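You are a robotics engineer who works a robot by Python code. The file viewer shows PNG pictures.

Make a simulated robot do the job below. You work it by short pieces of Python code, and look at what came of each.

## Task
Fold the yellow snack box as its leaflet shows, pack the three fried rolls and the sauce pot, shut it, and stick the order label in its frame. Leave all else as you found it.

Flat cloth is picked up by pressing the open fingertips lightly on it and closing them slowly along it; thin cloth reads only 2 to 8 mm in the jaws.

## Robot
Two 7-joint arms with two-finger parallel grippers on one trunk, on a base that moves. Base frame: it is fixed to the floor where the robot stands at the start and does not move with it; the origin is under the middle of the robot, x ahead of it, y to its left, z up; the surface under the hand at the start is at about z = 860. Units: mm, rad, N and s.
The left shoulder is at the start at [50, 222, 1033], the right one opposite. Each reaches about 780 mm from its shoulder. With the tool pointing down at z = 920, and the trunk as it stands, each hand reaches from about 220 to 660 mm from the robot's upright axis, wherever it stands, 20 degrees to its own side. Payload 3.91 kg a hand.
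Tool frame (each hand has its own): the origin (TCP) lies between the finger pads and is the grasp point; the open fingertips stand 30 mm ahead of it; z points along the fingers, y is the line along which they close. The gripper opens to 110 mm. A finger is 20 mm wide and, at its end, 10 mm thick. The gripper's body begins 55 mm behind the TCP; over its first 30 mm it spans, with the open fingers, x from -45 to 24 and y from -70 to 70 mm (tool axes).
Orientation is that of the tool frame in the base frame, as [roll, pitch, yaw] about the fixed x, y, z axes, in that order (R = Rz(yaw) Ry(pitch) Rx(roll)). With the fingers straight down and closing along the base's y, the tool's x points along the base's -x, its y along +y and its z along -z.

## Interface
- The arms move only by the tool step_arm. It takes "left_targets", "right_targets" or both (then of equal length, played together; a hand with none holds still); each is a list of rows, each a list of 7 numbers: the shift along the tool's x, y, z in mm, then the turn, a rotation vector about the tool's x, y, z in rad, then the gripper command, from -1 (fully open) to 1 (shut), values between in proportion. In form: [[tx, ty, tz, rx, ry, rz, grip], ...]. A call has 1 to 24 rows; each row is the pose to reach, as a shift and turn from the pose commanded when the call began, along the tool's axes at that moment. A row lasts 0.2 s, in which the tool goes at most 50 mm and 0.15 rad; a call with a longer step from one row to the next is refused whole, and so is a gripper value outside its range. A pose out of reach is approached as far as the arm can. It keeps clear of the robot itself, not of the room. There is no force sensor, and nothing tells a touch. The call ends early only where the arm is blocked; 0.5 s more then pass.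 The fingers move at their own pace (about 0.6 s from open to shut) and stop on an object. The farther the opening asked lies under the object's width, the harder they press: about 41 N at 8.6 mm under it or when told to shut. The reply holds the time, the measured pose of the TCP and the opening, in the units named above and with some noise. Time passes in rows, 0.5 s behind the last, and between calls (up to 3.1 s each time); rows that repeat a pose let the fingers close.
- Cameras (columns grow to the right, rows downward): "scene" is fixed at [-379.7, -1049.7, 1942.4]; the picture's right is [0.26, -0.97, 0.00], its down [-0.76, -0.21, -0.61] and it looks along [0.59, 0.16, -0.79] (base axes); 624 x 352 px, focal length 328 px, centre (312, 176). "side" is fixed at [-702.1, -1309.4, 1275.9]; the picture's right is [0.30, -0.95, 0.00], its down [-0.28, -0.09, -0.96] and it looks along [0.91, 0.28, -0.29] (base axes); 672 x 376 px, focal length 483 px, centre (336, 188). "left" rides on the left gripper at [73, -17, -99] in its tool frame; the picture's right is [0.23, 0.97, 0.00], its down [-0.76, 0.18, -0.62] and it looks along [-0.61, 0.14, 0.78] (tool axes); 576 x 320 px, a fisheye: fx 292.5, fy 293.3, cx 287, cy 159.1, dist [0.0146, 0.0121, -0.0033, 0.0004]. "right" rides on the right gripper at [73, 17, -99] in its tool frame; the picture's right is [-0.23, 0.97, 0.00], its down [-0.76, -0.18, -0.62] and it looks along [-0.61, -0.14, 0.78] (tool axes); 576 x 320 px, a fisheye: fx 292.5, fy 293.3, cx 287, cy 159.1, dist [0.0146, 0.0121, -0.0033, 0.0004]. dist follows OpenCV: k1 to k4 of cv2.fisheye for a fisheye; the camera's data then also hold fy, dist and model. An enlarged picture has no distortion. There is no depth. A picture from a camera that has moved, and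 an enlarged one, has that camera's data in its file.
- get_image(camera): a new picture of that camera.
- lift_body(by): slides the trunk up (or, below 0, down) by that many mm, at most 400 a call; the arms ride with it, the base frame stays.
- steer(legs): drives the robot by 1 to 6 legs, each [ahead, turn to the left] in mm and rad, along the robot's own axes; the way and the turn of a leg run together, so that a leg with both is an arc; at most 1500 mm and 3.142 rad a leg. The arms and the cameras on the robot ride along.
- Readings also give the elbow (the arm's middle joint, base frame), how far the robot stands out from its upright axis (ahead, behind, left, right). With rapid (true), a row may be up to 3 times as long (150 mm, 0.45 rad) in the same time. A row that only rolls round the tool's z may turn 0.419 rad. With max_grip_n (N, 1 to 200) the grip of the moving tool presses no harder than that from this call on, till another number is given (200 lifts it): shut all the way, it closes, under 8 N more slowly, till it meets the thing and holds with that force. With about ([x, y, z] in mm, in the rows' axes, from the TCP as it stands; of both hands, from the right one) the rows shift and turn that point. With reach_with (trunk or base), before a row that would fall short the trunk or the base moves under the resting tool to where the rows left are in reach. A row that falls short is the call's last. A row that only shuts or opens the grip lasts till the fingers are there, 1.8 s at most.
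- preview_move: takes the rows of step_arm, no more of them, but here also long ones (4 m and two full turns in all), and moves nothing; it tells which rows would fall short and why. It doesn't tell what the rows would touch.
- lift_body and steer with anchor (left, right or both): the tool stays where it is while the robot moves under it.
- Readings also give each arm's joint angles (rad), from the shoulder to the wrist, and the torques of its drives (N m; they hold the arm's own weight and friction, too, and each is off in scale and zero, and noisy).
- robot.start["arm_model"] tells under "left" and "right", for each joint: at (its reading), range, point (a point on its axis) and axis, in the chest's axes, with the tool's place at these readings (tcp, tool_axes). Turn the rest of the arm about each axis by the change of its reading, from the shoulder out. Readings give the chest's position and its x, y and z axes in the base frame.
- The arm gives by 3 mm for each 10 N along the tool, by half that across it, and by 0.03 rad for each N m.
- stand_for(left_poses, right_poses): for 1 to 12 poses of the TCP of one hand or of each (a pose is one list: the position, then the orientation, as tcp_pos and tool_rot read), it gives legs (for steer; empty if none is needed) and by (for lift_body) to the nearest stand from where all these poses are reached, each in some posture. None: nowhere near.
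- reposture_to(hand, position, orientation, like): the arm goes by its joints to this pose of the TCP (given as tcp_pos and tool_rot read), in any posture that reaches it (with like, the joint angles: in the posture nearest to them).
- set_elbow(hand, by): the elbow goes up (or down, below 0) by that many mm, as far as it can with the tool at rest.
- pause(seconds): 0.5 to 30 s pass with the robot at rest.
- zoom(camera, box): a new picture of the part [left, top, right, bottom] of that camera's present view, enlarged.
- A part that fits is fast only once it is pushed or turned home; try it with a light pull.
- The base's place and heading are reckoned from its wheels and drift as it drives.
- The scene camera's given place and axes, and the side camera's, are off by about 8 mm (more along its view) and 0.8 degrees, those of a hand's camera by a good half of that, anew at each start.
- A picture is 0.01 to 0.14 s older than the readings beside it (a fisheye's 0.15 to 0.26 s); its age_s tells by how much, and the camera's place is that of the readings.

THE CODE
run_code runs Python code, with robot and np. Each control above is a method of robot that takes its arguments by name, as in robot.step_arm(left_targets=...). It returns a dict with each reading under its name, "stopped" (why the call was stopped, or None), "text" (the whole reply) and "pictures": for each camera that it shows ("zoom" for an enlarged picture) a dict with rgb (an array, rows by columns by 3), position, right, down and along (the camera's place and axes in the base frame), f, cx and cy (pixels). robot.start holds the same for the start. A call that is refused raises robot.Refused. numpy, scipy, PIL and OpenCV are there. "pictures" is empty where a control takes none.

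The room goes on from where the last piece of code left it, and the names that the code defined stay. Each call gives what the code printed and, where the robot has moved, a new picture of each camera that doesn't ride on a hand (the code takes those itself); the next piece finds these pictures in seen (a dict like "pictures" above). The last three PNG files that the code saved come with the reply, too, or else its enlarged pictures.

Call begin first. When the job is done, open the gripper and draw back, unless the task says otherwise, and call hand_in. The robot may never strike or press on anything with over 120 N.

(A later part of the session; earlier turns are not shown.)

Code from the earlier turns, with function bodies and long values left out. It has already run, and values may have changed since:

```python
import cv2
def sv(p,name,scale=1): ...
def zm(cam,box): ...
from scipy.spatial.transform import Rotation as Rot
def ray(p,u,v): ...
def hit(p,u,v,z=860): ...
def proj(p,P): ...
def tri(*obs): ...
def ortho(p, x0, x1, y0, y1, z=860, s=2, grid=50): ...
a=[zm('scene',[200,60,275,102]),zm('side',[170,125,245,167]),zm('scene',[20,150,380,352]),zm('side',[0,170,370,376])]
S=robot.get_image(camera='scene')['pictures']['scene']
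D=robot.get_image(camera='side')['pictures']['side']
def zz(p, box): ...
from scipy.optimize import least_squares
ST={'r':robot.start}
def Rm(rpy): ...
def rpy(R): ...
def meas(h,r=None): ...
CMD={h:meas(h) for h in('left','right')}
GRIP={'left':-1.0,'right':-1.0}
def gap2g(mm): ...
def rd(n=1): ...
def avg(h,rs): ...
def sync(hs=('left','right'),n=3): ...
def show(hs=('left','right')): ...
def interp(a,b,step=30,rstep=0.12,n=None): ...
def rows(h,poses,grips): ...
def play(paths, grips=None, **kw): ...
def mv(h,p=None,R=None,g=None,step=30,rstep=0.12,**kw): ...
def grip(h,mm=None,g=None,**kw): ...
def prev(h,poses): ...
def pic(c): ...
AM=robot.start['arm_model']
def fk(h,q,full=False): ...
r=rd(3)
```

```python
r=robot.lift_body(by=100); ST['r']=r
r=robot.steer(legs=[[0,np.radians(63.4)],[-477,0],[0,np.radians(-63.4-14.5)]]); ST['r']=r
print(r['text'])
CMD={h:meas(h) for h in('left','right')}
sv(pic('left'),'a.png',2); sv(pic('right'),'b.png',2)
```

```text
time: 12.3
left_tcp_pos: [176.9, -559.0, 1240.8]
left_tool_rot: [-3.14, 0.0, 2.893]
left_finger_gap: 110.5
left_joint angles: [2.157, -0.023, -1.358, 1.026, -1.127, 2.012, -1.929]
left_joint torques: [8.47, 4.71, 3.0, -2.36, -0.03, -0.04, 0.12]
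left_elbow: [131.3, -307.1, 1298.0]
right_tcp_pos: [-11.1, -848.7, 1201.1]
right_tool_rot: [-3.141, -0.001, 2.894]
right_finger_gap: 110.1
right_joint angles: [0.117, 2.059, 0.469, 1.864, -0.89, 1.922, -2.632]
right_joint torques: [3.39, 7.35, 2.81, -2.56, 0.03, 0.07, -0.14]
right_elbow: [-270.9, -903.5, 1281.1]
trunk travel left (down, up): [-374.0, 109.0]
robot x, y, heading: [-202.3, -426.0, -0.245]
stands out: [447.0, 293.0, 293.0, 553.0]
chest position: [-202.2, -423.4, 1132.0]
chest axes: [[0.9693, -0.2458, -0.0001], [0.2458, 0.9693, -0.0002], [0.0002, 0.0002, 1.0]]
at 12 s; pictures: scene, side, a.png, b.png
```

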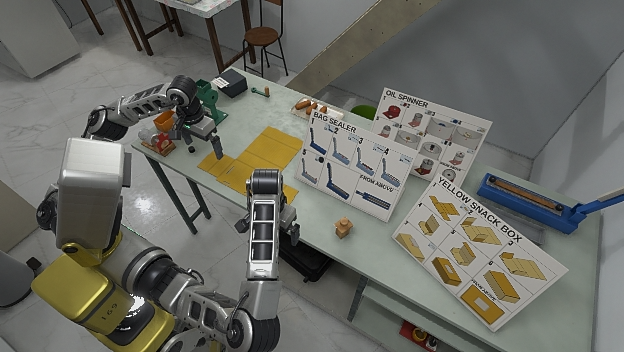

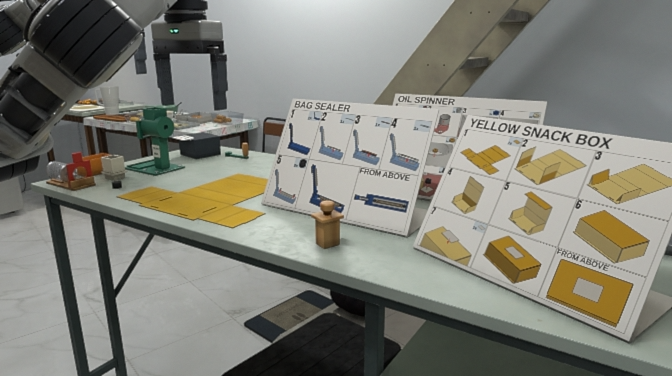

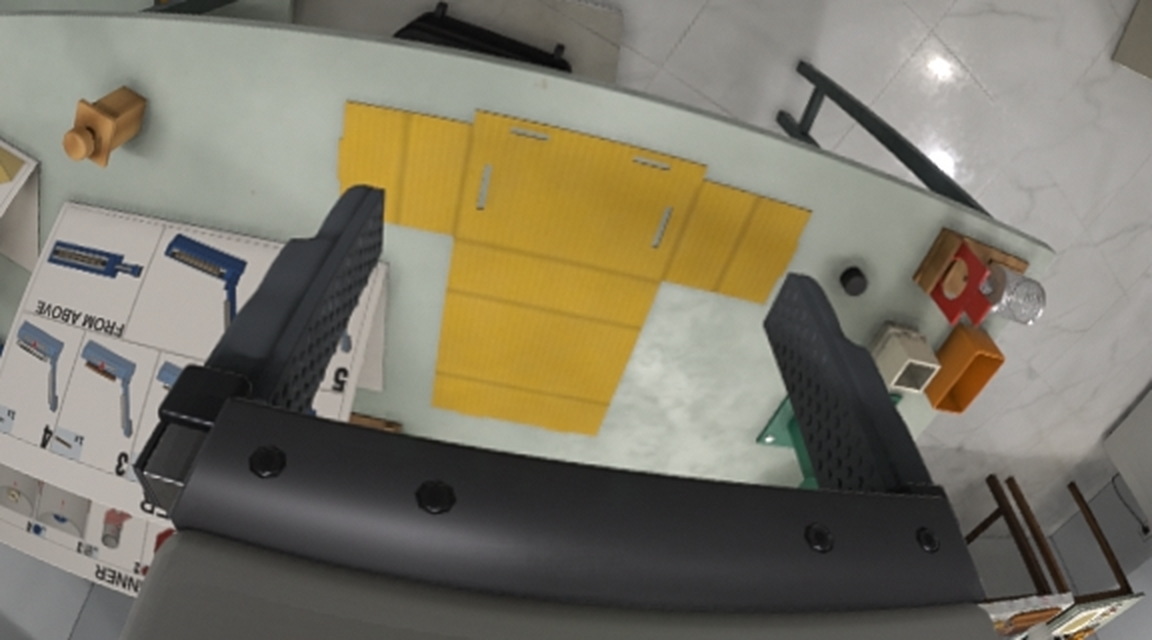

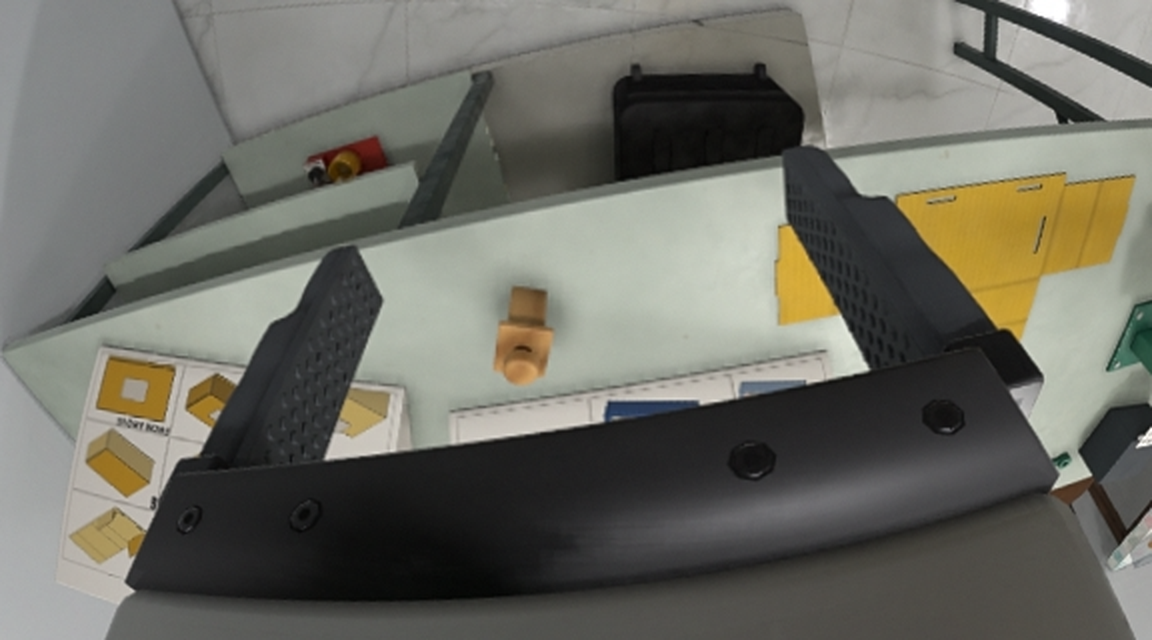

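```python
WR=Rot.from_euler('z',-14.3,degrees=True).as_matrix(); WO=np.array([221.,-540,860])
def toW(p): return WR.T@(np.array(p,float)-WO)
def toB(p): return WR@np.array(p,float)+WO
def meas(h,r=None):
    r=r or ST['r']; return toW(r[h+'_tcp_pos']),WR.T@Rm(r[h+'_tool_rot'])
CMD={h:meas(h) for h in('left','right')}
CAL={'left':np.zeros(6),'right':np.zeros(6)}
def camW(p,c=None):
    q=dict(p); q['position']=toW(p['position'])
    for k in('right','down','along'): q[k]=WR.T@np.array(p[k],float)
    q['cam']=c; q['raw']=(q['position'].copy(),np.stack([q['right'],q['down'],q['along']],1))
    return applycal(q,CAL[c]) if c in CAL else q
def applycal(q,x):
    q=dict(q); o,M=q['raw']; U,_,Vt=np.linalg.svd(M); M=U@Vt
    q['position']=o+M@x[:3]; M=M@Rot.from_rotvec(x[3:6]).as_matrix()
    q['right'],q['down'],q['along']=M.T; return q
def pic(c): return camW(robot.get_image(camera=c)['pictures'][c],c)
def zm(c,box): return camW(robot.zoom(camera=c,box=[int(b) for b in box])['pictures']['zoom'],c)
def Rx(a): return Rot.from_euler('x',a,degrees=True).as_matrix()
def Ry(a): return Rot.from_euler('y',a,degrees=True).as_matrix()
def Rz(a): return Rot.from_euler('z',a,degrees=True).as_matrix()
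DOWN=np.diag([-1.,1,-1])
def ori(yaw=0,tilt=0,roll=0):
    # tilt: fingers swing from straight down toward ahead; yaw about vertical; roll about tool z
    return Rz(yaw)@Ry(-tilt)@DOWN@Rz(roll)
def show(hs=('left','right')):
    r=ST['r']
    for h in hs:
        p,R=meas(h); e=Rot.from_matrix(R@CMD[h][1].T).as_rotvec()
        print(h,'p',p,'err',p-CMD[h][0],'rot err',np.degrees(e),'gap',r[h+'_finger_gap'],'q',[round(x,2) for x in r[h+'_joint angles']],'elb',toW(r[h+'_elbow']))
    print('t',r['time'],'chest',toW(r['chest position']),'head %.1f'%(np.degrees(r['robot x, y, heading'][2])+14.3),'out',r['stands out'],'stopped',r['stopped'])
def chest(r=None):
    r=r or ST['r']; return toW(r['chest position']),WR.T@np.array(r['chest axes']).T
def ik(h,p,R,q0,ch=None,w=0.5):
    cp,cR=ch or chest(); pc=cR.T@(np.array(p,float)-cp); Rc=cR.T@R
    rg=np.array(AM[h]['range']); lo=rg[:,0]+0.03; hi=rg[:,1]-0.03
    q0=np.clip(q0,lo+1e-3,hi-1e-3)
    def f(q):
        a,B=fk(h,q); return np.r_[a-pc,200*Rot.from_matrix(B@Rc.T).as_rotvec(),w*(q-q0)]
    s=least_squares(f,q0,bounds=(lo,hi),max_nfev=60); return s.x,np.linalg.norm(s.fun[:6])
def iks(h,p,R,n=25,ch=None):
    rg=np.array(AM[h]['range']); out=[]; rng=np.random.default_rng(0); cp,cR=ch or chest()
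    for i in range(n):
        q,e=ik(h,p,R,rng.uniform(rg[:,0],rg[:,1])*0.8+0.2*rg.mean(1),ch)
        if e<1:
            m=np.min(np.minimum(q-rg[:,0],rg[:,1]-q)); out.append((m,q,cp+cR@fk(h,q,True)[2][3]))
    return sorted(out,key=lambda t:-t[0])
def repo(h,p,R,like=None):
    kw={} if like is None else {'like':[float(x) for x in like]}
    r=robot.reposture_to(hand=h,position=[float(x) for x in toB(p)],orientation=[float(x) for x in rpy(WR@R)],**kw); ST['r']=r
    if r['stopped']: print('STOP',r['text'])
    CMD[h]=meas(h); return r
show()
print(ori(0,30)[:,2])
P=[ (np.array([40,20,200.]),ori(0,0))]
print(prev('left',P))
```

```text
left p [-38.  -29.3 380.8] err [0. 0. 0.] rot err [0. 0. 0.] gap 110.5 q [2.16, -0.02, -1.36, 1.03, -1.13, 2.01, -1.93] elb [-144.4  203.5  438. ]
right p [-148.7 -356.5  341.1] err [0. 0. 0.] rot err [0. 0. 0.] gap 110.1 q [0.12, 2.06, 0.47, 1.86, -0.89, 1.92, -2.63] elb [-386.9 -473.7  421.1]
t 12.3 chest [-438.9    8.5  272. ] head 0.3 out [447.0, 293.0, 293.0, 553.0] stopped None
[ 0.5  0.  -0.9]
every row is in reach
at 12 s; pictures: scene, side
```

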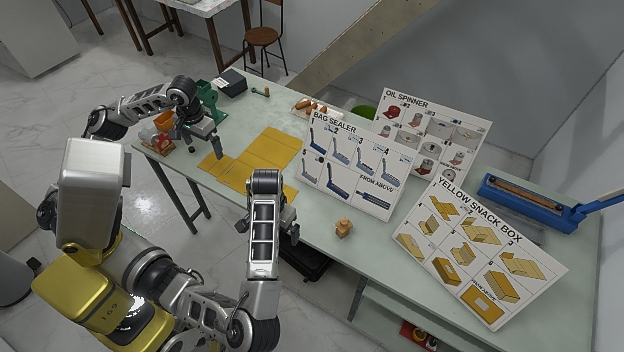

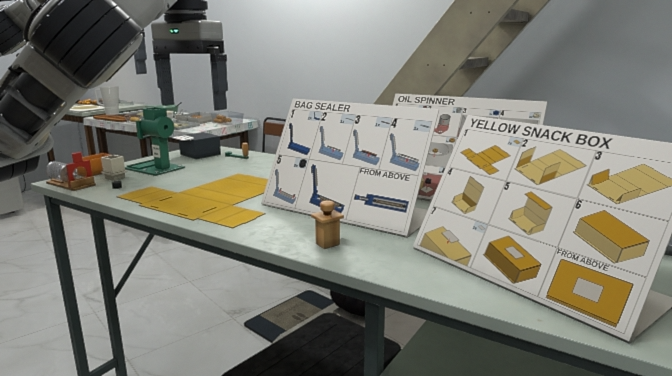

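```python
def zat(c,P,half=45,full=None):
    full=full or pic(c); u,v=proj(full,P)[0]; H,W=full['rgb'].shape[:2]
    hw=half; hh=half*H/W
    u=np.clip(u,hw,W-hw); v=np.clip(v,hh,H-hh)
    return zm(c,[u-hw,v-hh,u+hw,v+hh])
def tile(ims,nc=2):
    ims=[(i['rgb'] if isinstance(i,dict) else i) for i in ims]
    H=max(i.shape[0] for i in ims);W=max(i.shape[1] for i in ims)
    ims=[np.pad(i,((0,H-i.shape[0]),(0,W-i.shape[1]),(0,0))) for i in ims]
    while len(ims)%nc: ims.append(np.zeros_like(ims[0]))
    return np.vstack([np.hstack(ims[k:k+nc]) for k in range(0,len(ims),nc)])
SL=[toW([356,-487,862]),toW([312,-653,862]),toW([290,-500,862]),toW([262,-608,862])]
print(np.array(SL))
mv('left',[20,10,170],ori(0,0)); rd(); show(['left'])
f=pic('left'); sv(ortho(f,-20,420,-260,260,z=2,s=2.4),'a.png')
zs=[zat('left',s,48,f) for s in SL]; sv(tile(zs),'b.png')
print({k:v for k,v in zs[0].items() if k not in('rgb','raw')})
```

```text
[[117.7  84.7   2. ]
 [116.1 -87.    2. ]
 [ 57.   55.8   2. ]
 [ 56.5 -55.8   2. ]]
left p [ 21.1  10.3 169.8] err [ 1.1  0.3 -0.2] rot err [-0.1 -0.   0.1] gap 110.5 q [1.91, 0.19, -1.75, 1.4, -1.22, 1.52, -1.97] elb [-108.6  268.8  365.8]
t 14.8 chest [-439.1    8.3  272.3] head 0.3 out [505.0, 293.0, 322.0, 553.0] stopped None
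{'position': array([-53.6,  -8.2, 269.8]), 'right': array([-0.2,  1. ,  0. ]), 'down': array([0.8, 0.2, 0.6]), 'along': array([ 0.6,  0.1, -0.8]), 'f': 1687.5, 'cx': 17.1, 'cy': 396.3, 'age_s': 0.183, 'cam': 'left'}
at 15 s; pictures: scene, side, a.png, b.png
```

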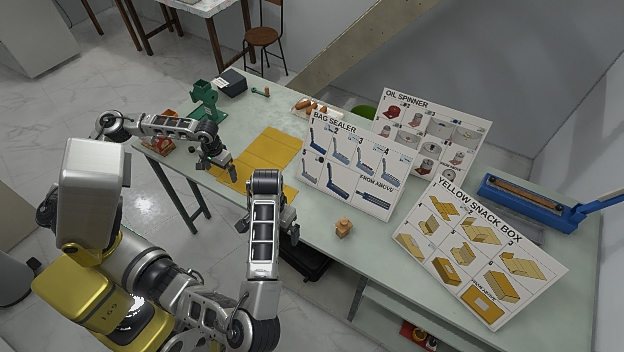

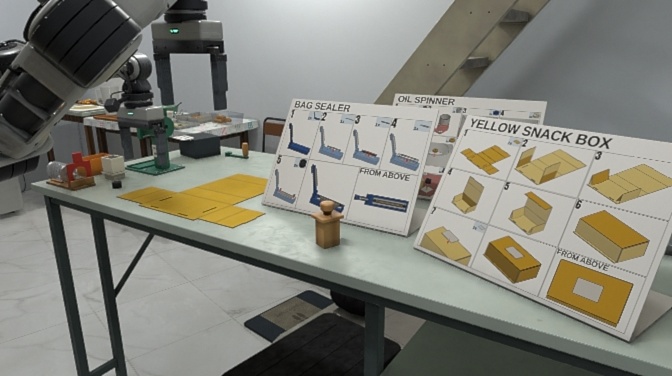

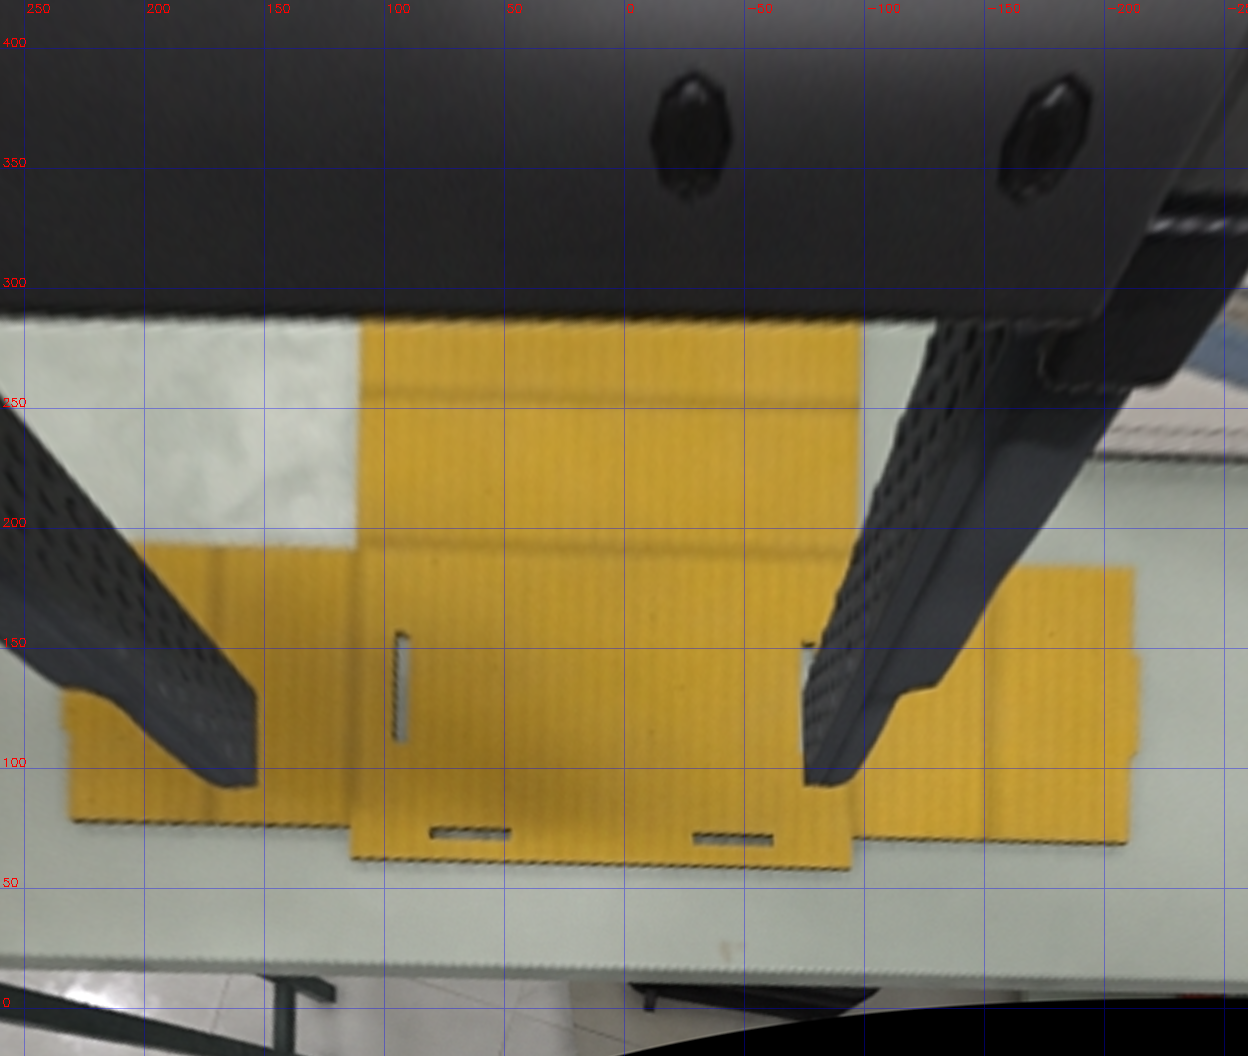

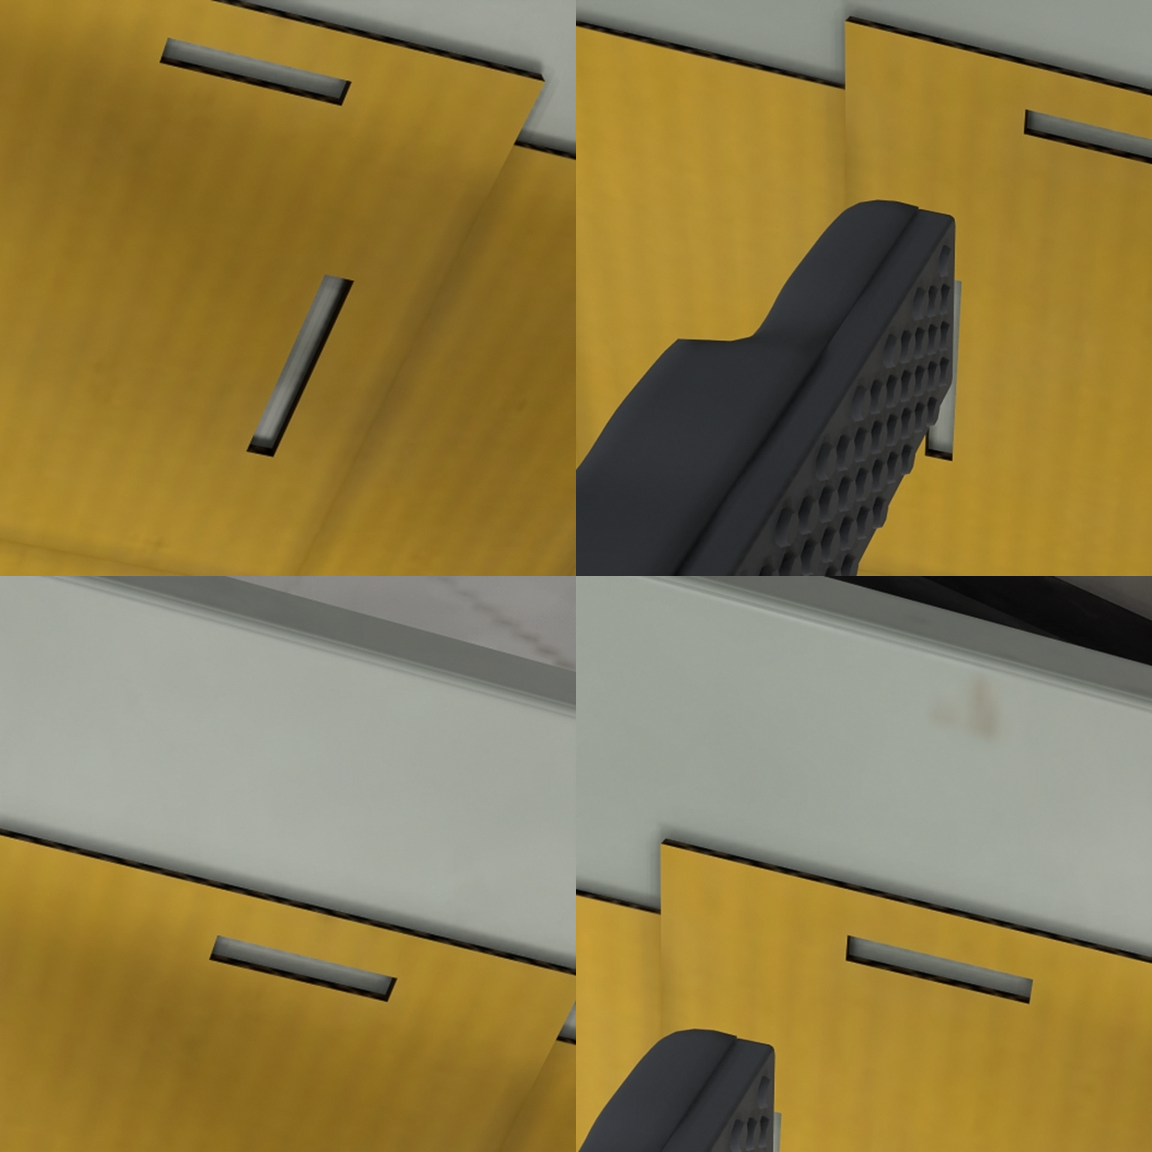

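```python
SL=[np.array(x,float) for x in([134,93,2],[129,-77,2],[73,64,2],[70,-45,2])]
def ymask(rgb):
    a=rgb.astype(float); return ((a[...,0]-a[...,2])>45)&(a[...,0]>70)
def findslots(z,SLp=None,zz=2):
    SLp=SL if SLp is None else SLp
    m=(~ymask(z['rgb'])).astype(np.uint8); m=cv2.morphologyEx(m,cv2.MORPH_CLOSE,np.ones((3,3),np.uint8))
    cs,_=cv2.findContours(m,cv2.RETR_CCOMP,cv2.CHAIN_APPROX_NONE); out=[]
    H,W=m.shape
    for c in cs:
        c=c[:,0,:]
        if len(c)<40 or c.min()<2 or c[:,0].max()>W-3 or c[:,1].max()>H-3: continue
        P=np.array([hit(z,u,v,zz)[:2] for u,v in c],np.float32)
        (cx,cy),(a,b),ang=cv2.minAreaRect(P); a,b=max(a,b),min(a,b)
        if not(28<a<52 and 3<b<8.5) or cv2.contourArea(P)<0.8*a*b: continue
        M=cv2.moments(P); cx,cy=M['m10']/M['m00'],M['m01']/M['m00']
        d=[np.hypot(cx-s[0],cy-s[1]) for s in SLp]; k=int(np.argmin(d))
        if d[k]<25: out.append((k,*proj(z,[cx,cy,zz])[0],cx,cy,a,b))
    return out
OBS=[]
def collect(h):
    f=pic(h); got={}
    for k,s in enumerate(SL):
        if k in got: continue
        u,v=proj(f,s)[0]
        if not(10<u<566 and 5<v<250): continue
        z=zat(h,s,55,f)
        for o in findslots(z):
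            if o[0] not in got:
                got[o[0]]=o; zz={k2:v2 for k2,v2 in z.items() if k2!='rgb'}; OBS.append((h,zz,o[0],o[1],o[2],ST['r']['time']))
    print(h,{k:np.array(o[3:]) for k,o in sorted(got.items())})
collect('left')
for p,R in [([60,10,200],ori(0,-15)),([40,80,170],ori(-35,0)),([90,130,170],ori(-70,0)),([40,-20,200],ori(25,0)),([0,20,120],ori(0,10)),([-20,20,260],ori(0,0)),([60,40,110],ori(-10,-10))]:
    t=prev('left',[(np.array(p,float),R)])
    if 'every row' not in t: print(p,t); continue
    mv('left',p,R); rd(); collect('left')
show(['left'])
```

```text
left {0: array([134.2,  94. ,  45.8,   5.8]), 2: array([73.3, 65. , 33.8,  4.8]), 3: array([ 70.9, -44.6,  33.6,   4.8])}
left {0: array([132.5,  92.6,  45.3,   5.7]), 2: array([72.3, 64.2, 33.4,  4.7]), 3: array([ 69.8, -44.5,  33.2,   4.7])}
left {0: array([136.6,  86.8,  45.6,   5.8]), 1: array([132.9, -81.5,  45.4,   5.6]), 2: array([75.9, 58.3, 33.4,  4.8])}
[90, 130, 170] left hand would fall short: row 1 (row 1: joint 7 at its end (1 is at the shoulder); short by 41.0 mm and 0.367 rad; another posture of the arm reaches the last pose; with reach_with the robot looks for a place from which the rows are in reach)
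left {0: array([128.7,  95.2,  45.4,   5.8]), 1: array([124.8, -73.7,  45.2,   5.7]), 2: array([68.1, 66.5, 33.6,  4.8]), 3: array([ 65.7, -42.9,  33.5,   4.7])}
left {0: array([136. ,  94.3,  46.1,   5.8]), 2: array([74.6, 65.1, 34.1,  4.9])}
left {0: array([133.5,  93.8,  45.5,   5.8]), 1: array([129.9, -75.5,  45.2,   5.6]), 2: array([72.8, 64.9, 33.7,  4.8]), 3: array([ 70.7, -44.8,  33.4,   4.7])}
left {0: array([134.6,  89.7,  45.5,   5.9]), 2: array([74.1, 61.1, 33.5,  4.8])}
left p [ 60.   40.  108.5] err [-0.  -0.  -1.5] rot err [ 0.3 -0.1  0.1] gap 110.5 q [1.74, 0.14, -1.77, 1.09, -1.23, 1.62, -2.39] elb [-96.5 248.4 315.1]
t 26.9 chest [-439.9    7.3  271.6] head 0.3 out [585.0, 293.0, 312.0, 552.0] stopped None
at 27 s; pictures: scene, side, 090_zoom.png, 091_zoom.png, 092_zoom.png
```

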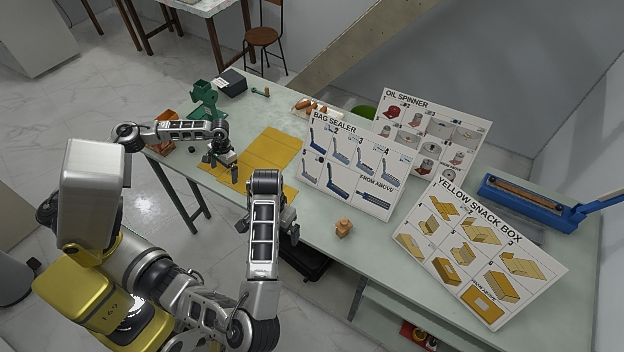

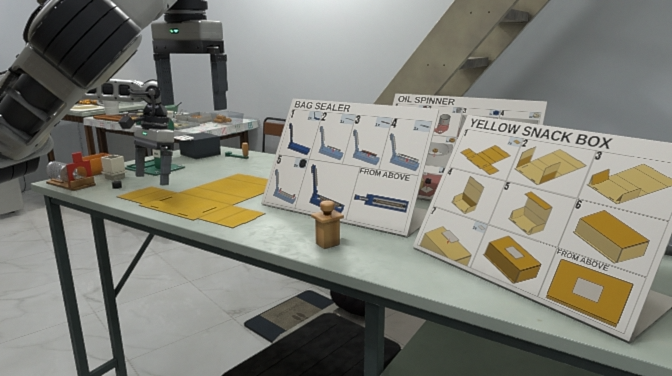

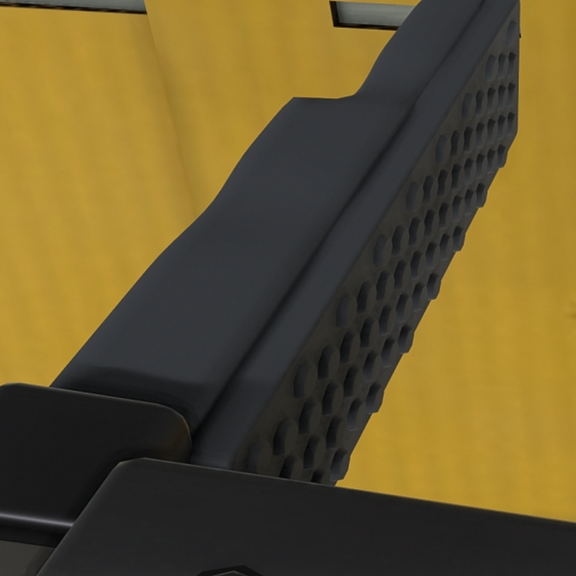

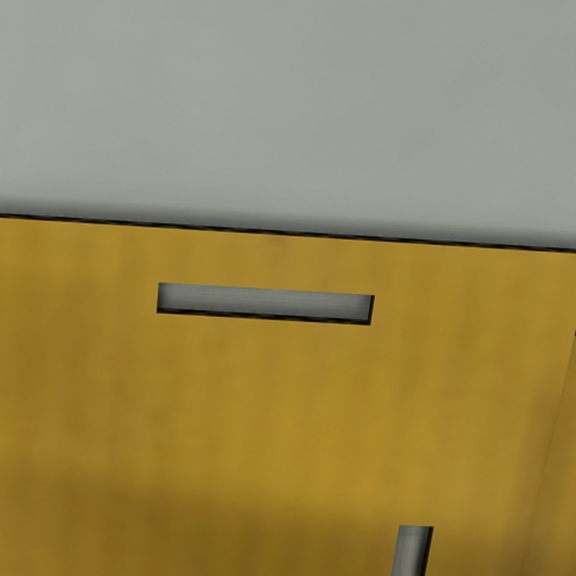

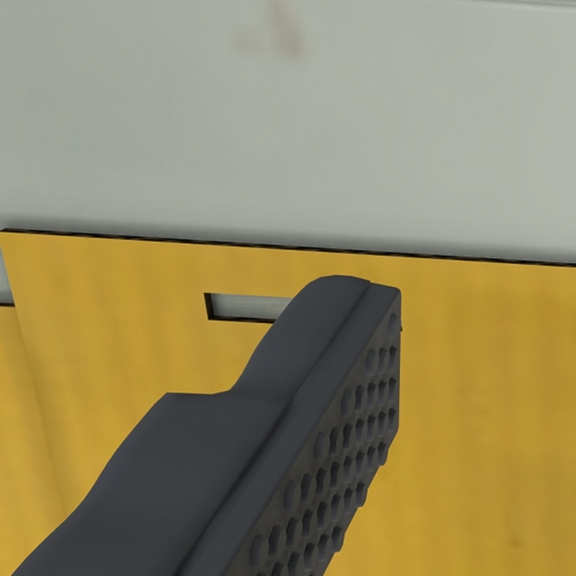

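```python
def views(h,lst):
    for p,R in lst:
        t=prev(h,interp(CMD[h],(np.array(p,float),R),n=4))
        if 'every row' not in t: print(p,t[:200]); continue
        mv(h,p,R); rd(); collect(h)
views('left',[([60,90,150],ori(-45,0)),([-30,20,130],ori(0,25)),([70,-20,160],ori(45,0)),([100,-10,180],ori(75,-10)),([30,0,170],ori(20,5))])
mv('left',[-100,280,260],ori(0,0))
mv('right',[-60,-200,260],ori(0,0))
views('right',[([20,10,170],ori(0,0)),([60,10,200],ori(0,-15)),([40,-60,170],ori(35,0)),([60,-70,150],ori(45,0)),([-20,0,260],ori(0,0)),([0,0,120],ori(0,10)),([-30,0,130],ori(0,25)),([40,40,200],ori(-25,0)),([70,40,160],ori(-45,0)),([100,30,180],ori(-75,-10)),([60,-20,110],ori(10,-10))])
show(); sv(np.zeros((8,8,3)),'z.png')
```

```text
left {0: array([137.4,  86.1,  45.8,   5.8]), 1: array([134.1, -82.6,  45.5,   5.6]), 2: array([76.7, 57.4, 33.6,  4.8])}
left {0: array([138.8,  94. ,  46.2,   5.8]), 2: array([76.9, 64.5, 34.2,  4.7]), 3: array([ 74.3, -46.6,  34. ,   4.7])}
left {0: array([126.5,  95.8,  45.5,   5.8]), 1: array([122.9, -73.5,  45.2,   5.7]), 2: array([65.9, 66.9, 33.6,  4.7]), 3: array([ 63.8, -42.7,  33.6,   4.8])}
left {0: array([121.1,  93.6,  45.3,   5.7]), 2: array([60.7, 65.3, 33.5,  4.8]), 3: array([ 58.6, -43.6,  33.5,   4.8])}
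left {0: array([130.4,  95.2,  45.7,   5.9]), 1: array([126.9, -74.3,  45.4,   5.8]), 2: array([69.7, 66. , 33.8,  4.8]), 3: array([ 67.7, -43.6,  33.7,   4.8])}
[20, 10, 170] right hand would fall short: row 2, 3, 4 (row 2: joint 1, 2 at its end (1 is at the shoulder); short by 10.0 mm and 0.0 rad; another posture of the arm reaches the last pose; with reach_with the robot
[60, 10, 200] right hand would fall short: row 2, 3, 4 (row 2: joint 1, 2 at its end (1 is at the shoulder); short by 32.0 mm and 0.035 rad; another posture of the arm reaches the last pose; with reach_with the rob
[40, -60, 170] right hand would fall short: row 3, 4 (row 3: joint 1, 2 at its end (1 is at the shoulder); short by 28.0 mm and 0.087 rad; another posture of the arm reaches the last pose; with reach_with the robot 
[60, -70, 150] right hand would fall short: row 3, 4 (row 3: joint 1, 2 at its end (1 is at the shoulder); short by 31.0 mm and 0.122 rad; another posture of the arm reaches the last pose; with reach_with the robot 
[-20, 0, 260] right hand would fall short: row 2, 3, 4 (row 2: joint 2 at its end (1 is at the shoulder); short by 4.0 mm and 0.0 rad; another posture of the arm reaches the last pose; with reach_with the robot loo
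[0, 0, 120] right hand would fall short: row 3, 4 (row 3: joint 1, 2 at its end (1 is at the shoulder); short by 53.0 mm and 0.035 rad; another posture of the arm reaches the last pose; with reach_with the robot 
[-30, 0, 130] right hand would fall short: row 3, 4 (row 3: joint 1, 2 at its end (1 is at the shoulder); short by 34.0 mm and 0.052 rad; another posture of the arm reaches the last pose; with reach_with the robot 
[40, 40, 200] right hand would fall short: row 2, 3, 4 (row 2: joint 1, 2 at its end (1 is at the shoulder); short by 31.0 mm and 0.052 rad; another posture of the arm reaches the last pose; with reach_with the rob
[70, 40, 160] right hand would fall short: row 2, 3, 4 (row 2: joint 1, 2 at its end (1 is at the shoulder); short by 37.0 mm and 0.105 rad; another posture of the arm reaches the last pose; with reach_with the rob
[100, 30, 180] right hand would fall short: row 2, 3, 4 (row 2: joint 1, 2 at its end (1 is at the shoulder); short by 36.0 mm and 0.157 rad; another posture of the arm reaches the last pose; with reach_with the rob
[60, -20, 110] right hand would fall short: row 2, 3, 4 (row 2: joint 1, 2 at its end (1 is at the shoulder); short by 15.0 mm and 0.017 rad; another posture of the arm reaches the last pose; with reach_with the rob
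left p [-99.8 277.9 261.9] err [ 0.2 -2.1  1.9] rot err [-0.   0.1 -0.1] gap 110.5 q [2.07, 1.13, -1.51, 2.02, -1.13, 1.93, -2.16] elb [-262.3  491.5  342.2]
right p [ -60.1 -201.8  259. ] err [-0.1 -1.8 -1. ] rot err [-0.1 -0.1 -0. ] gap 110.1 q [-0.5, 2.41, 0.83, 1.89, -0.85, 1.46, -2.31] elb [-263.7 -402.2  466.7]
t 43.0 chest [-439.7    7.8  270.3] head 0.3 out [428.0, 293.0, 546.0, 483.0] stopped None
at 43 s; pictures: scene, side, z.png
```

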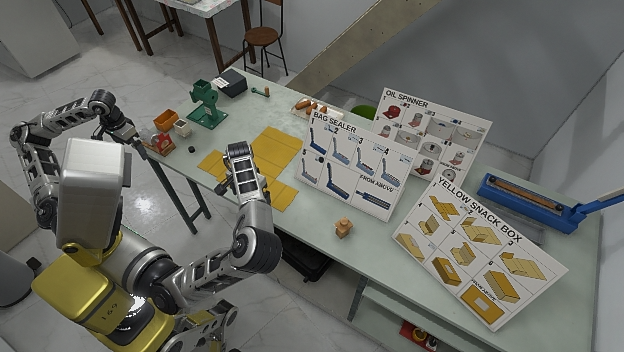

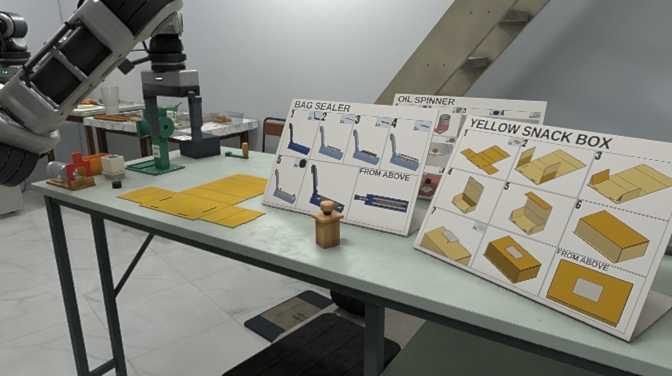

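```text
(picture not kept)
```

```python
q=[1.91,0.19,-1.75,1.4,-1.22,1.52,-1.97]
print(fk('left',q)[0],fk('right',q)[0]); print(fk('right',q)[1])
for m,q,e in iks('right',[-60,-200,260],ori(0,0))[:10]: print(round(m,2),np.round(q,2).tolist(),e)
```

```text
[ 459.1    0.6 -102.2] [ 459.2   -0.5 -102.1]
[[-1.  0. -0.]
 [ 0.  1.  0.]
 [ 0.  0. -1.]]
0.27 [2.23, 0.88, -1.78, 1.89, 2.07, -1.73, 1.01] [-224.9 -430.2  393.7]
0.23 [-0.64, 2.34, 1.02, 1.89, -0.95, 1.57, -2.24] [-250.5 -416.8  439.5]
0.08 [1.91, 0.88, -1.36, 1.89, -1.2, 1.93, -2.04] [-196.6 -430.2  341.8]
0.03 [1.83, 0.86, -1.27, 1.89, 1.91, -1.98, 1.12] [-190.2 -428.   329.9]
0.03 [-0.36, 2.54, 0.62, 1.89, -0.72, 1.35, -2.44] [-284.9 -374.2  499.3]
0.03 [-0.36, 2.54, 0.62, 1.89, 2.43, -1.35, 0.71] [-284.9 -374.2  499.3]
0.03 [1.83, 0.86, -1.27, 1.89, -1.23, 1.98, -2.02] [-190.2 -428.1  329.9]
0.03 [1.83, 0.86, -1.27, 1.89, 1.91, -1.98, 1.12] [-190.2 -428.   329.9]
0.03 [1.83, 0.86, -1.27, 1.89, 1.91, -1.98, 1.12] [-190.2 -428.   329.9]
0.03 [1.83, 0.86, -1.27, 1.89, 1.91, -1.98, 1.12] [-190.2 -428.   329.9]
at 43 s; pictures: none, as the robot has not moved
```

```python
repo('right',[-60,-200,260],ori(0,0),like=[2.1,0.88,-1.6,1.89,-1.12,1.8,-2.09]); show(['right'])
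views('right',[([20,10,170],ori(0,0)),([60,10,200],ori(0,-15)),([40,-60,170],ori(35,0)),([60,-70,150],ori(45,0)),([-20,0,260],ori(0,0)),([0,0,120],ori(0,10)),([-30,0,130],ori(0,25)),([40,40,200],ori(-25,0)),([70,40,160],ori(-45,0)),([100,30,180],ori(-75,-10)),([60,-20,110],ori(10,-10))])
show(); sv(np.zeros((8,8,3)),'z.png')
def bundle(free_z=True):
    ts=sorted(set(o[5] for o in OBS))
    def f(x,raw=False):
        c={'left':x[:6],'right':x[6:12]}; P=np.c_[x[12:20].reshape(4,2),np.full(4,x[20])]; res=[]
        for h,z,k,u,v,t in OBS:
            z2=applycal(z,c[h]*np.array([1,1,1,.01,.01,.01])); o,d=ray(z2,u,v); e=P[k]-o; e=e-d*(e@d); res+= [e@z2['right'],e@z2['down']]
        if raw: return np.array(res).reshape(-1,2)
        return np.r_[np.array(res)/0.8,x[:3]/4,x[3:6]/0.8,x[6:9]/4,x[9:12]/0.8]
    x0=np.r_[np.zeros(12),np.array(SL)[:,:2].ravel(),2]
    s=least_squares(f,x0); r=f(s.x,True); cov=np.linalg.inv(s.jac.T@s.jac)
    print('rms',r.std(0)); print(np.round(s.x,2).tolist()); print(np.round(np.sqrt(np.diag(cov)),2).tolist()); return s.x,r
x,res=bundle()
```

```text
right p [ -59.4 -198.9  259.7] err [0. 0. 0.] rot err [0. 0. 0.] gap 110.1 q [2.03, 0.89, -1.52, 1.89, -1.16, 1.85, -2.07] elb [-208.1 -433.2  363.6]
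t 48.1 chest [-439.4    8.   270.5] head 0.3 out [427.0, 293.0, 546.0, 502.0] stopped None
right {0: array([124.7,  86.6,  45.7,   5.8]), 1: array([122.3, -83.5,  45.7,   5.7]), 2: array([64. , 57.5, 33.9,  4.8]), 3: array([ 62.5, -52.7,  33.9,   5. ])}
right {0: array([124. ,  86.1,  45.8,   5.8]), 1: array([121.5, -84.2,  45.8,   5.8]), 2: array([63.2, 56.9, 33.9,  4.8]), 3: array([ 61.5, -53.4,  33.8,   4.8])}
right {0: array([125.1,  83.5,  45.6,   5.6]), 1: array([122.9, -86.4,  45.8,   5.9]), 3: array([ 63.1, -55.5,  33.8,   4.8])}
right {0: array([125.6,  82.9,  45.7,   5.7]), 1: array([123.4, -86.9,  45.8,   5.9]), 3: array([ 63.5, -56. ,  33.8,   4.8])}
right {0: array([123.3,  85.3,  45.6,   5.7]), 1: array([120.9, -84.6,  45.6,   5.7]), 2: array([62.8, 56.2, 33.8,  4.8]), 3: array([ 61.3, -53.8,  33.8,   4.9])}
right {1: array([119.6, -84.3,  45.2,   5.7]), 2: array([61.4, 55.8, 33.6,  4.8]), 3: array([ 60.2, -53.7,  33.7,   4.8])}
right {0: array([119.8,  84.8,  44.5,   5.6]), 1: array([118.3, -83. ,  44.8,   5.7]), 2: array([60.4, 56.3, 33.3,  4.5]), 3: array([ 59.2, -52.5,  33.4,   4.6])}
right {0: array([124.8,  87.3,  45.7,   5.9]), 1: array([122.9, -82.8,  45.6,   5.7]), 2: array([64.3, 57.9, 33.8,  4.8]), 3: array([ 63.1, -52.2,  33.7,   4.8])}
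right {0: array([123.9,  87.6,  45.8,   5.8]), 1: array([121.4, -82.5,  45.8,   5.8]), 2: array([63.1, 58.4, 33.8,  4.8]), 3: array([ 61.6, -51.8,  33.8,   4.8])}
right {0: array([125.1,  88.9,  45.8,   5.8]), 1: array([122.7, -80.8,  45.7,   5.7]), 2: array([64.3, 59.9, 33.8,  4.7]), 3: array([ 62.8, -49.9,  33.6,   4.6])}
right {1: array([122.7, -84.7,  45.9,   5.9]), 3: array([ 62.7, -53.8,  34. ,   4.9])}
left p [-99.7 279.3 261.2] err [ 0.3 -0.7  1.2] rot err [ 0.  -0.2 -0.1] gap 110.5 q [2.08, 1.13, -1.51, 2.02, -1.13, 1.93, -2.16] elb [-263.5  488.3  340.4]
right p [ 58.  -20.3 109.2] err [-2.  -0.3 -0.8] rot err [-0.1 -0.2  0.2] gap 110.1 q [1.69, 0.14, -1.68, 1.09, -1.31, 1.67, -2.37] elb [ -96.1 -236.3  299.9]
t 70.9 chest [-439.7    6.4  269.3] head 0.3 out [584.0, 293.0, 546.0, 310.0] stopped None
rms [0.6 0.5]
[-3.5, -7.08, -4.01, -0.07, -0.62, -0.86, 1.84, 1.15, 3.53, -0.16, -0.21, 0.08, 126.71, 85.48, 124.24, -83.48, 66.24, 56.61, 64.69, -52.63, 1.5]
[0.92, 1.02, 1.41, 0.29, 0.29, 0.36, 0.89, 1.01, 1.39, 0.29, 0.29, 0.36, 0.4, 0.42, 0.45, 0.48, 0.36, 0.35, 0.39, 0.38, 0.64]
at 71 s; pictures: scene, side, z.png
```

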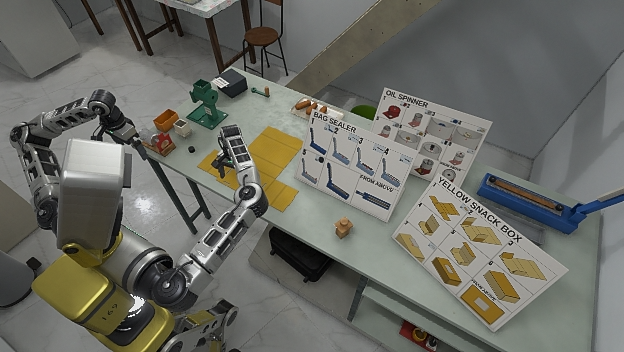

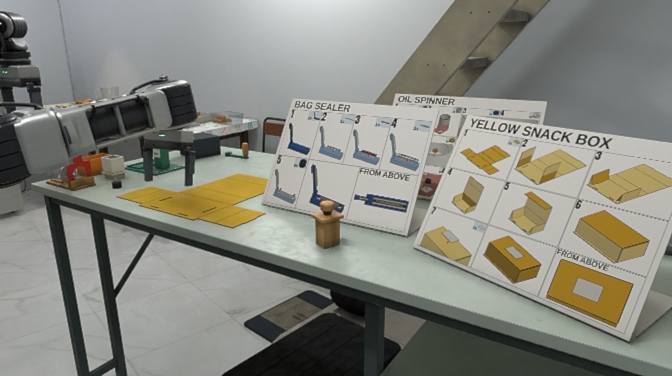

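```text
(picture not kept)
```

```python
k=np.array([1,1,1,.01,.01,.01]); CAL['left']=x[:6]*k; CAL['right']=x[6:12]*k
mv('right',[60,0,250],ori(0,0)); rd()
z1=zm('right',[150,0,430,230]); f=pic('right')
sv(ortho(f,-10,440,-240,240,z=1.5,s=2.6,grid=20),'a.png')
sv(ortho(z1,20,440,-140,140,z=1.5,s=3,grid=20),'b.png')
```

```text
at 73 s; pictures: scene, side, a.png, b.png
```

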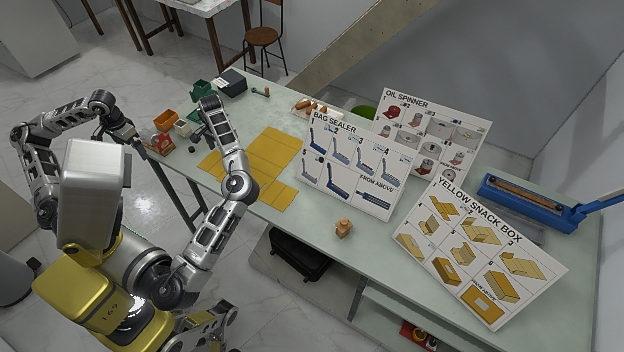

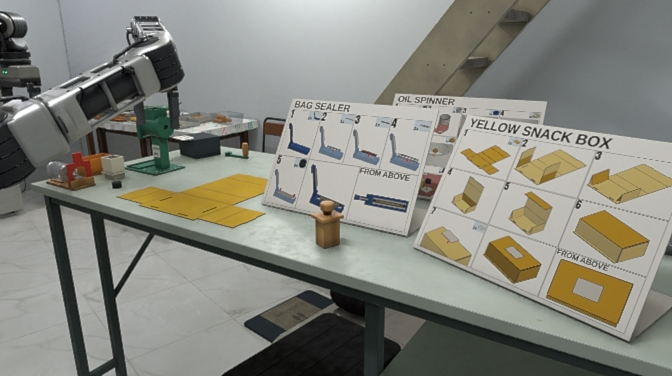

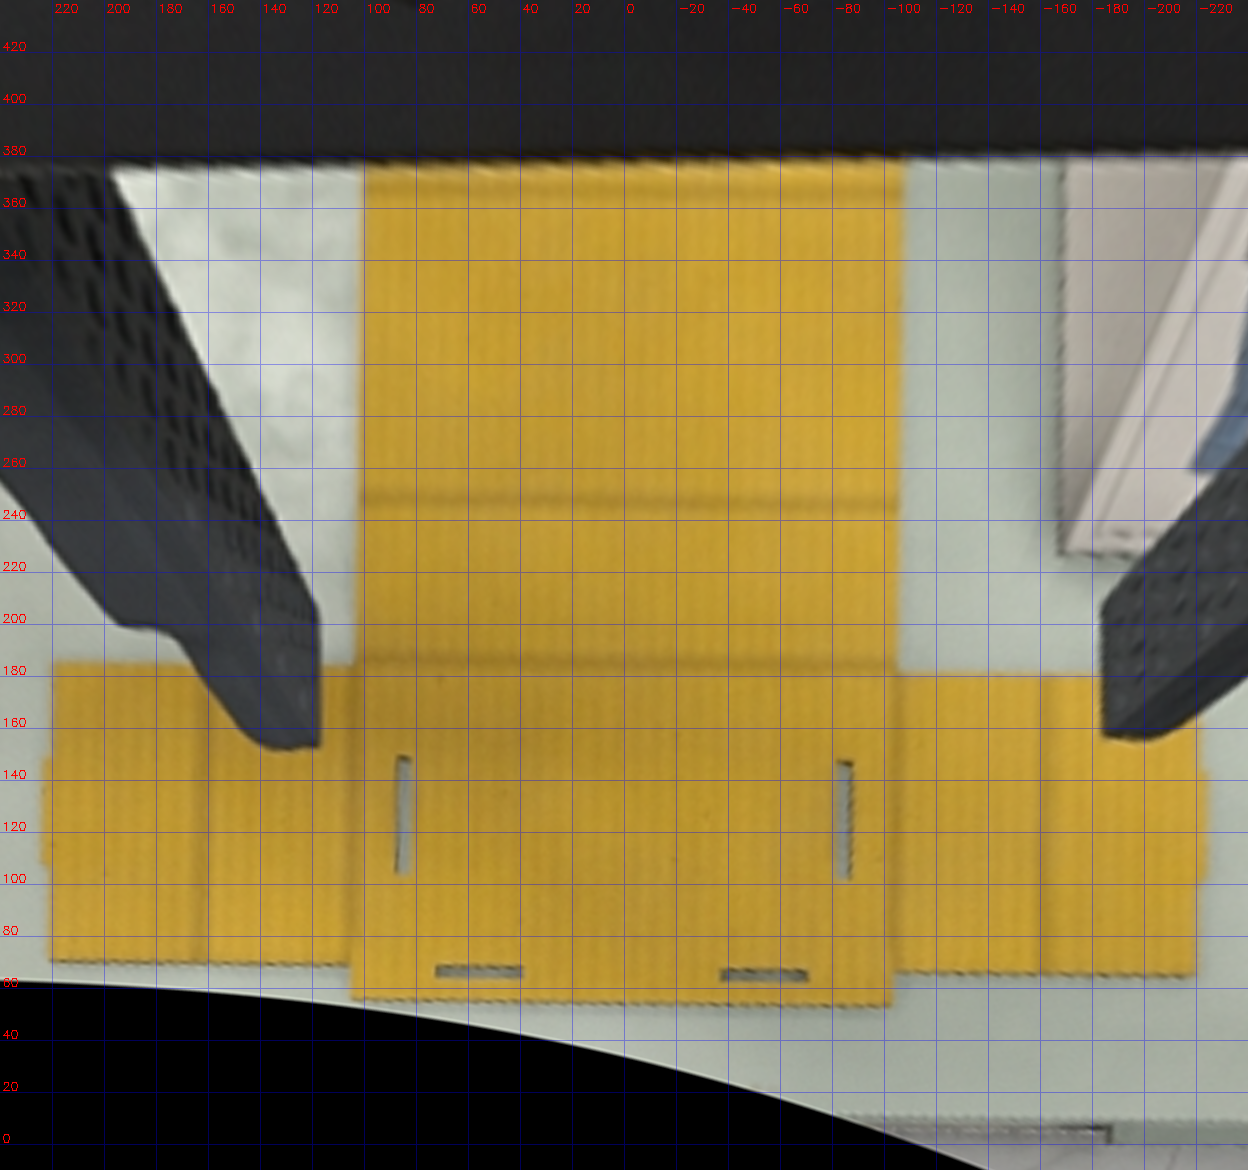

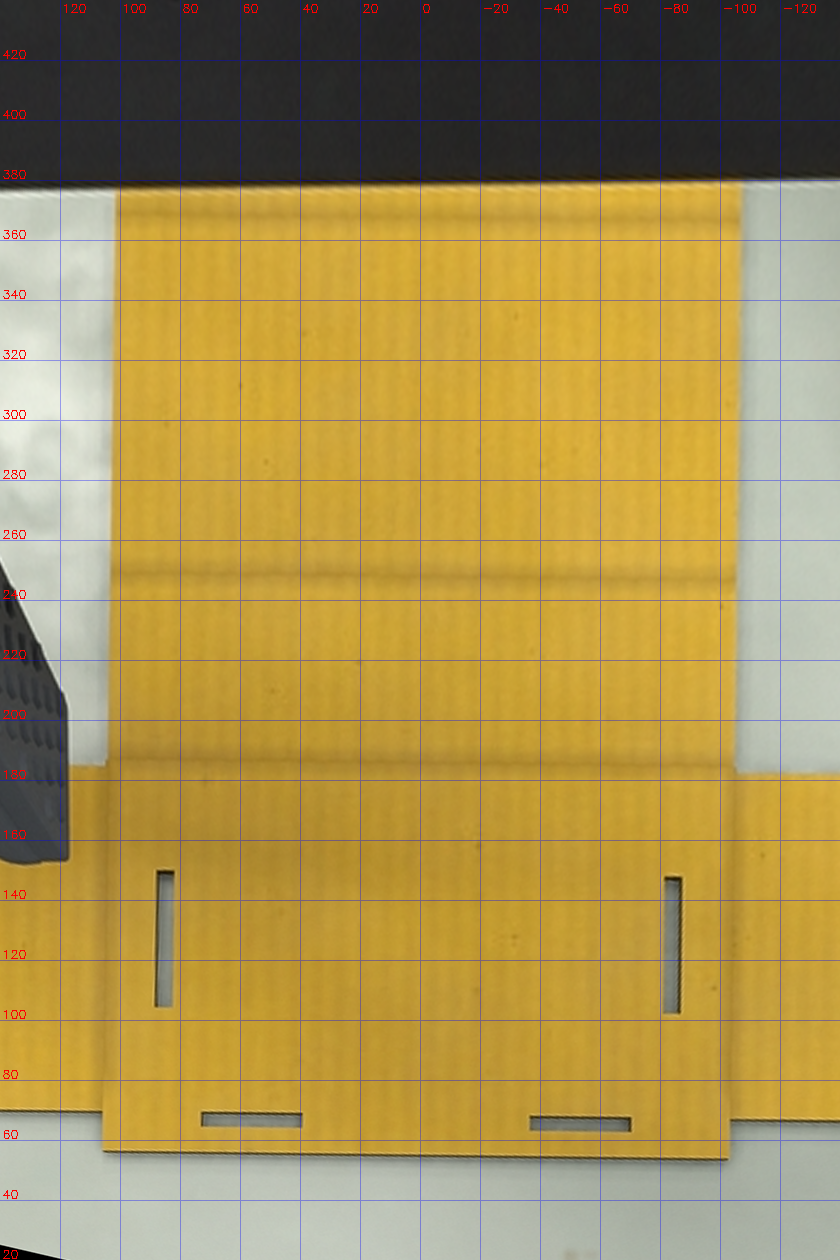

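```python
mv('right',[-10,-120,150],ori(0,0)); rd()
f=pic('right'); z=zat('right',[125,-190,1.5],70,f); z2=zat('right',[10,-150,0],100,f)
sv(tile([ortho(z,55,195,-235,-75,z=1.5,s=5,grid=10),ortho(z2,-20,120,-230,-70,z=-1,s=5,grid=10)]),'a.png')
sv(ortho(f,-20,120,-420,200,z=-1,s=2,grid=20),'b.png')
def flap_pose(side,a,b,d=46,ut=-5,cam=1,L=58,h0=0.3,v1=104,vc=0):
    # side -1 right, +1 left ; ut = fingertip u
    ph=np.radians(a+b); ar=np.radians(a)
    out=np.array([0,side,0.]); up=np.array([0,0,1.])
    dirv=out*np.cos(ph)+up*np.sin(ph)
    P=np.array([ut-30,vc+side*v1,h0])+L*(out*np.cos(ar)+up*np.sin(ar))+d*dirv
    zt=np.array([1.,0,0]); xt=-dirv*cam
    return P,np.stack([xt,np.cross(zt,xt),zt],1)
for cam in(1,-1):
    print('cam',cam)
    for m,q,e in iks('right',*flap_pose(-1,0,0,cam=cam))[:5]: print(round(m,2),np.round(q,2).tolist(),e)
    print(' end')
    for m,q,e in iks('right',*flap_pose(-1,90,155,cam=cam))[:5]: print(round(m,2),np.round(q,2).tolist(),e)
```

```text
cam 1
0.38 [-0.49, 0.09, -0.08, 2.13, 2.09, 0.13, -0.48] [-511.8 -241.1    2.7]
0.38 [0.94, 0.96, -2.04, 2.13, 2.17, 1.54, 0.52] [-245.8 -449.3  157.5]
0.38 [0.89, 0.98, -1.98, 2.13, 2.16, 1.51, 0.5] [-252.6 -451.3  153.3]
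0.38 [-0.02, 0.9, -0.9, 2.13, 1.94, 1.02, 0.24] [-381.4 -438.6   76. ]
0.38 [-0.49, 0.02, -0.04, 2.13, -0.64, -0.08, 2.21] [-513.4 -221.4    2.3]
 end
0.44 [-0.34, 0.09, -0.55, 2.08, -1.39, -0.55, -1.46] [-472.  -231.3  -12.7]
0.44 [-0.36, 0.04, -0.51, 2.08, -1.41, -0.5, -1.48] [-479.5 -218.1  -10.8]
0.44 [-0.35, 0.06, -0.53, 2.08, -1.4, -0.52, -1.47] [-476.4 -223.8  -11.7]
0.44 [-0.15, 0.32, -0.77, 2.08, -1.3, -0.85, -1.36] [-419.1 -296.5  -11.9]
0.44 [0.44, 0.6, -1.43, 2.08, -1.06, -1.42, -1.1] [-277.8 -367.2   42.6]
cam -1
0.38 [0.85, 0.98, -1.93, 2.13, -1.0, -1.49, 0.49] [-258.3 -452.7  149.8]
0.38 [0.6, 1.01, -1.63, 2.13, -1.06, -1.37, 0.41] [-292.6 -457.4  129. ]
0.38 [-0.35, 0.58, -0.43, 2.13, -1.29, -0.63, 0.06] [-460.4 -372.6   30.3]
0.38 [0.23, 0.98, -1.2, 2.13, -1.14, -1.18, 0.32] [-341.7 -452.7   99.6]
0.38 [-0.5, -0.02, -0.02, 2.13, -0.09, -0.06, -1.5] [-513.7 -209.7    2.4]
 end
0.44 [0.11, 0.51, -1.07, 2.08, 1.95, 1.15, -1.24] [-350.1 -344.7    7.8]
0.44 [0.62, 0.61, -1.63, 2.08, -0.98, -1.55, 2.12] [-241.5 -368.7   65.1]
0.44 [0.62, 0.61, -1.63, 2.08, -0.98, -1.55, 2.12] [-241.8 -368.7   64.9]
0.44 [0.14, 0.52, -1.1, 2.08, -1.18, -1.17, 1.91] [-344.  -347.6   10.2]
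0.37 [-0.4, -0.03, -0.46, 2.08, -1.43, -0.42, 1.63] [-489.6 -197.8   -6.9]
at 75 s; pictures: scene, side, a.png, b.png
```

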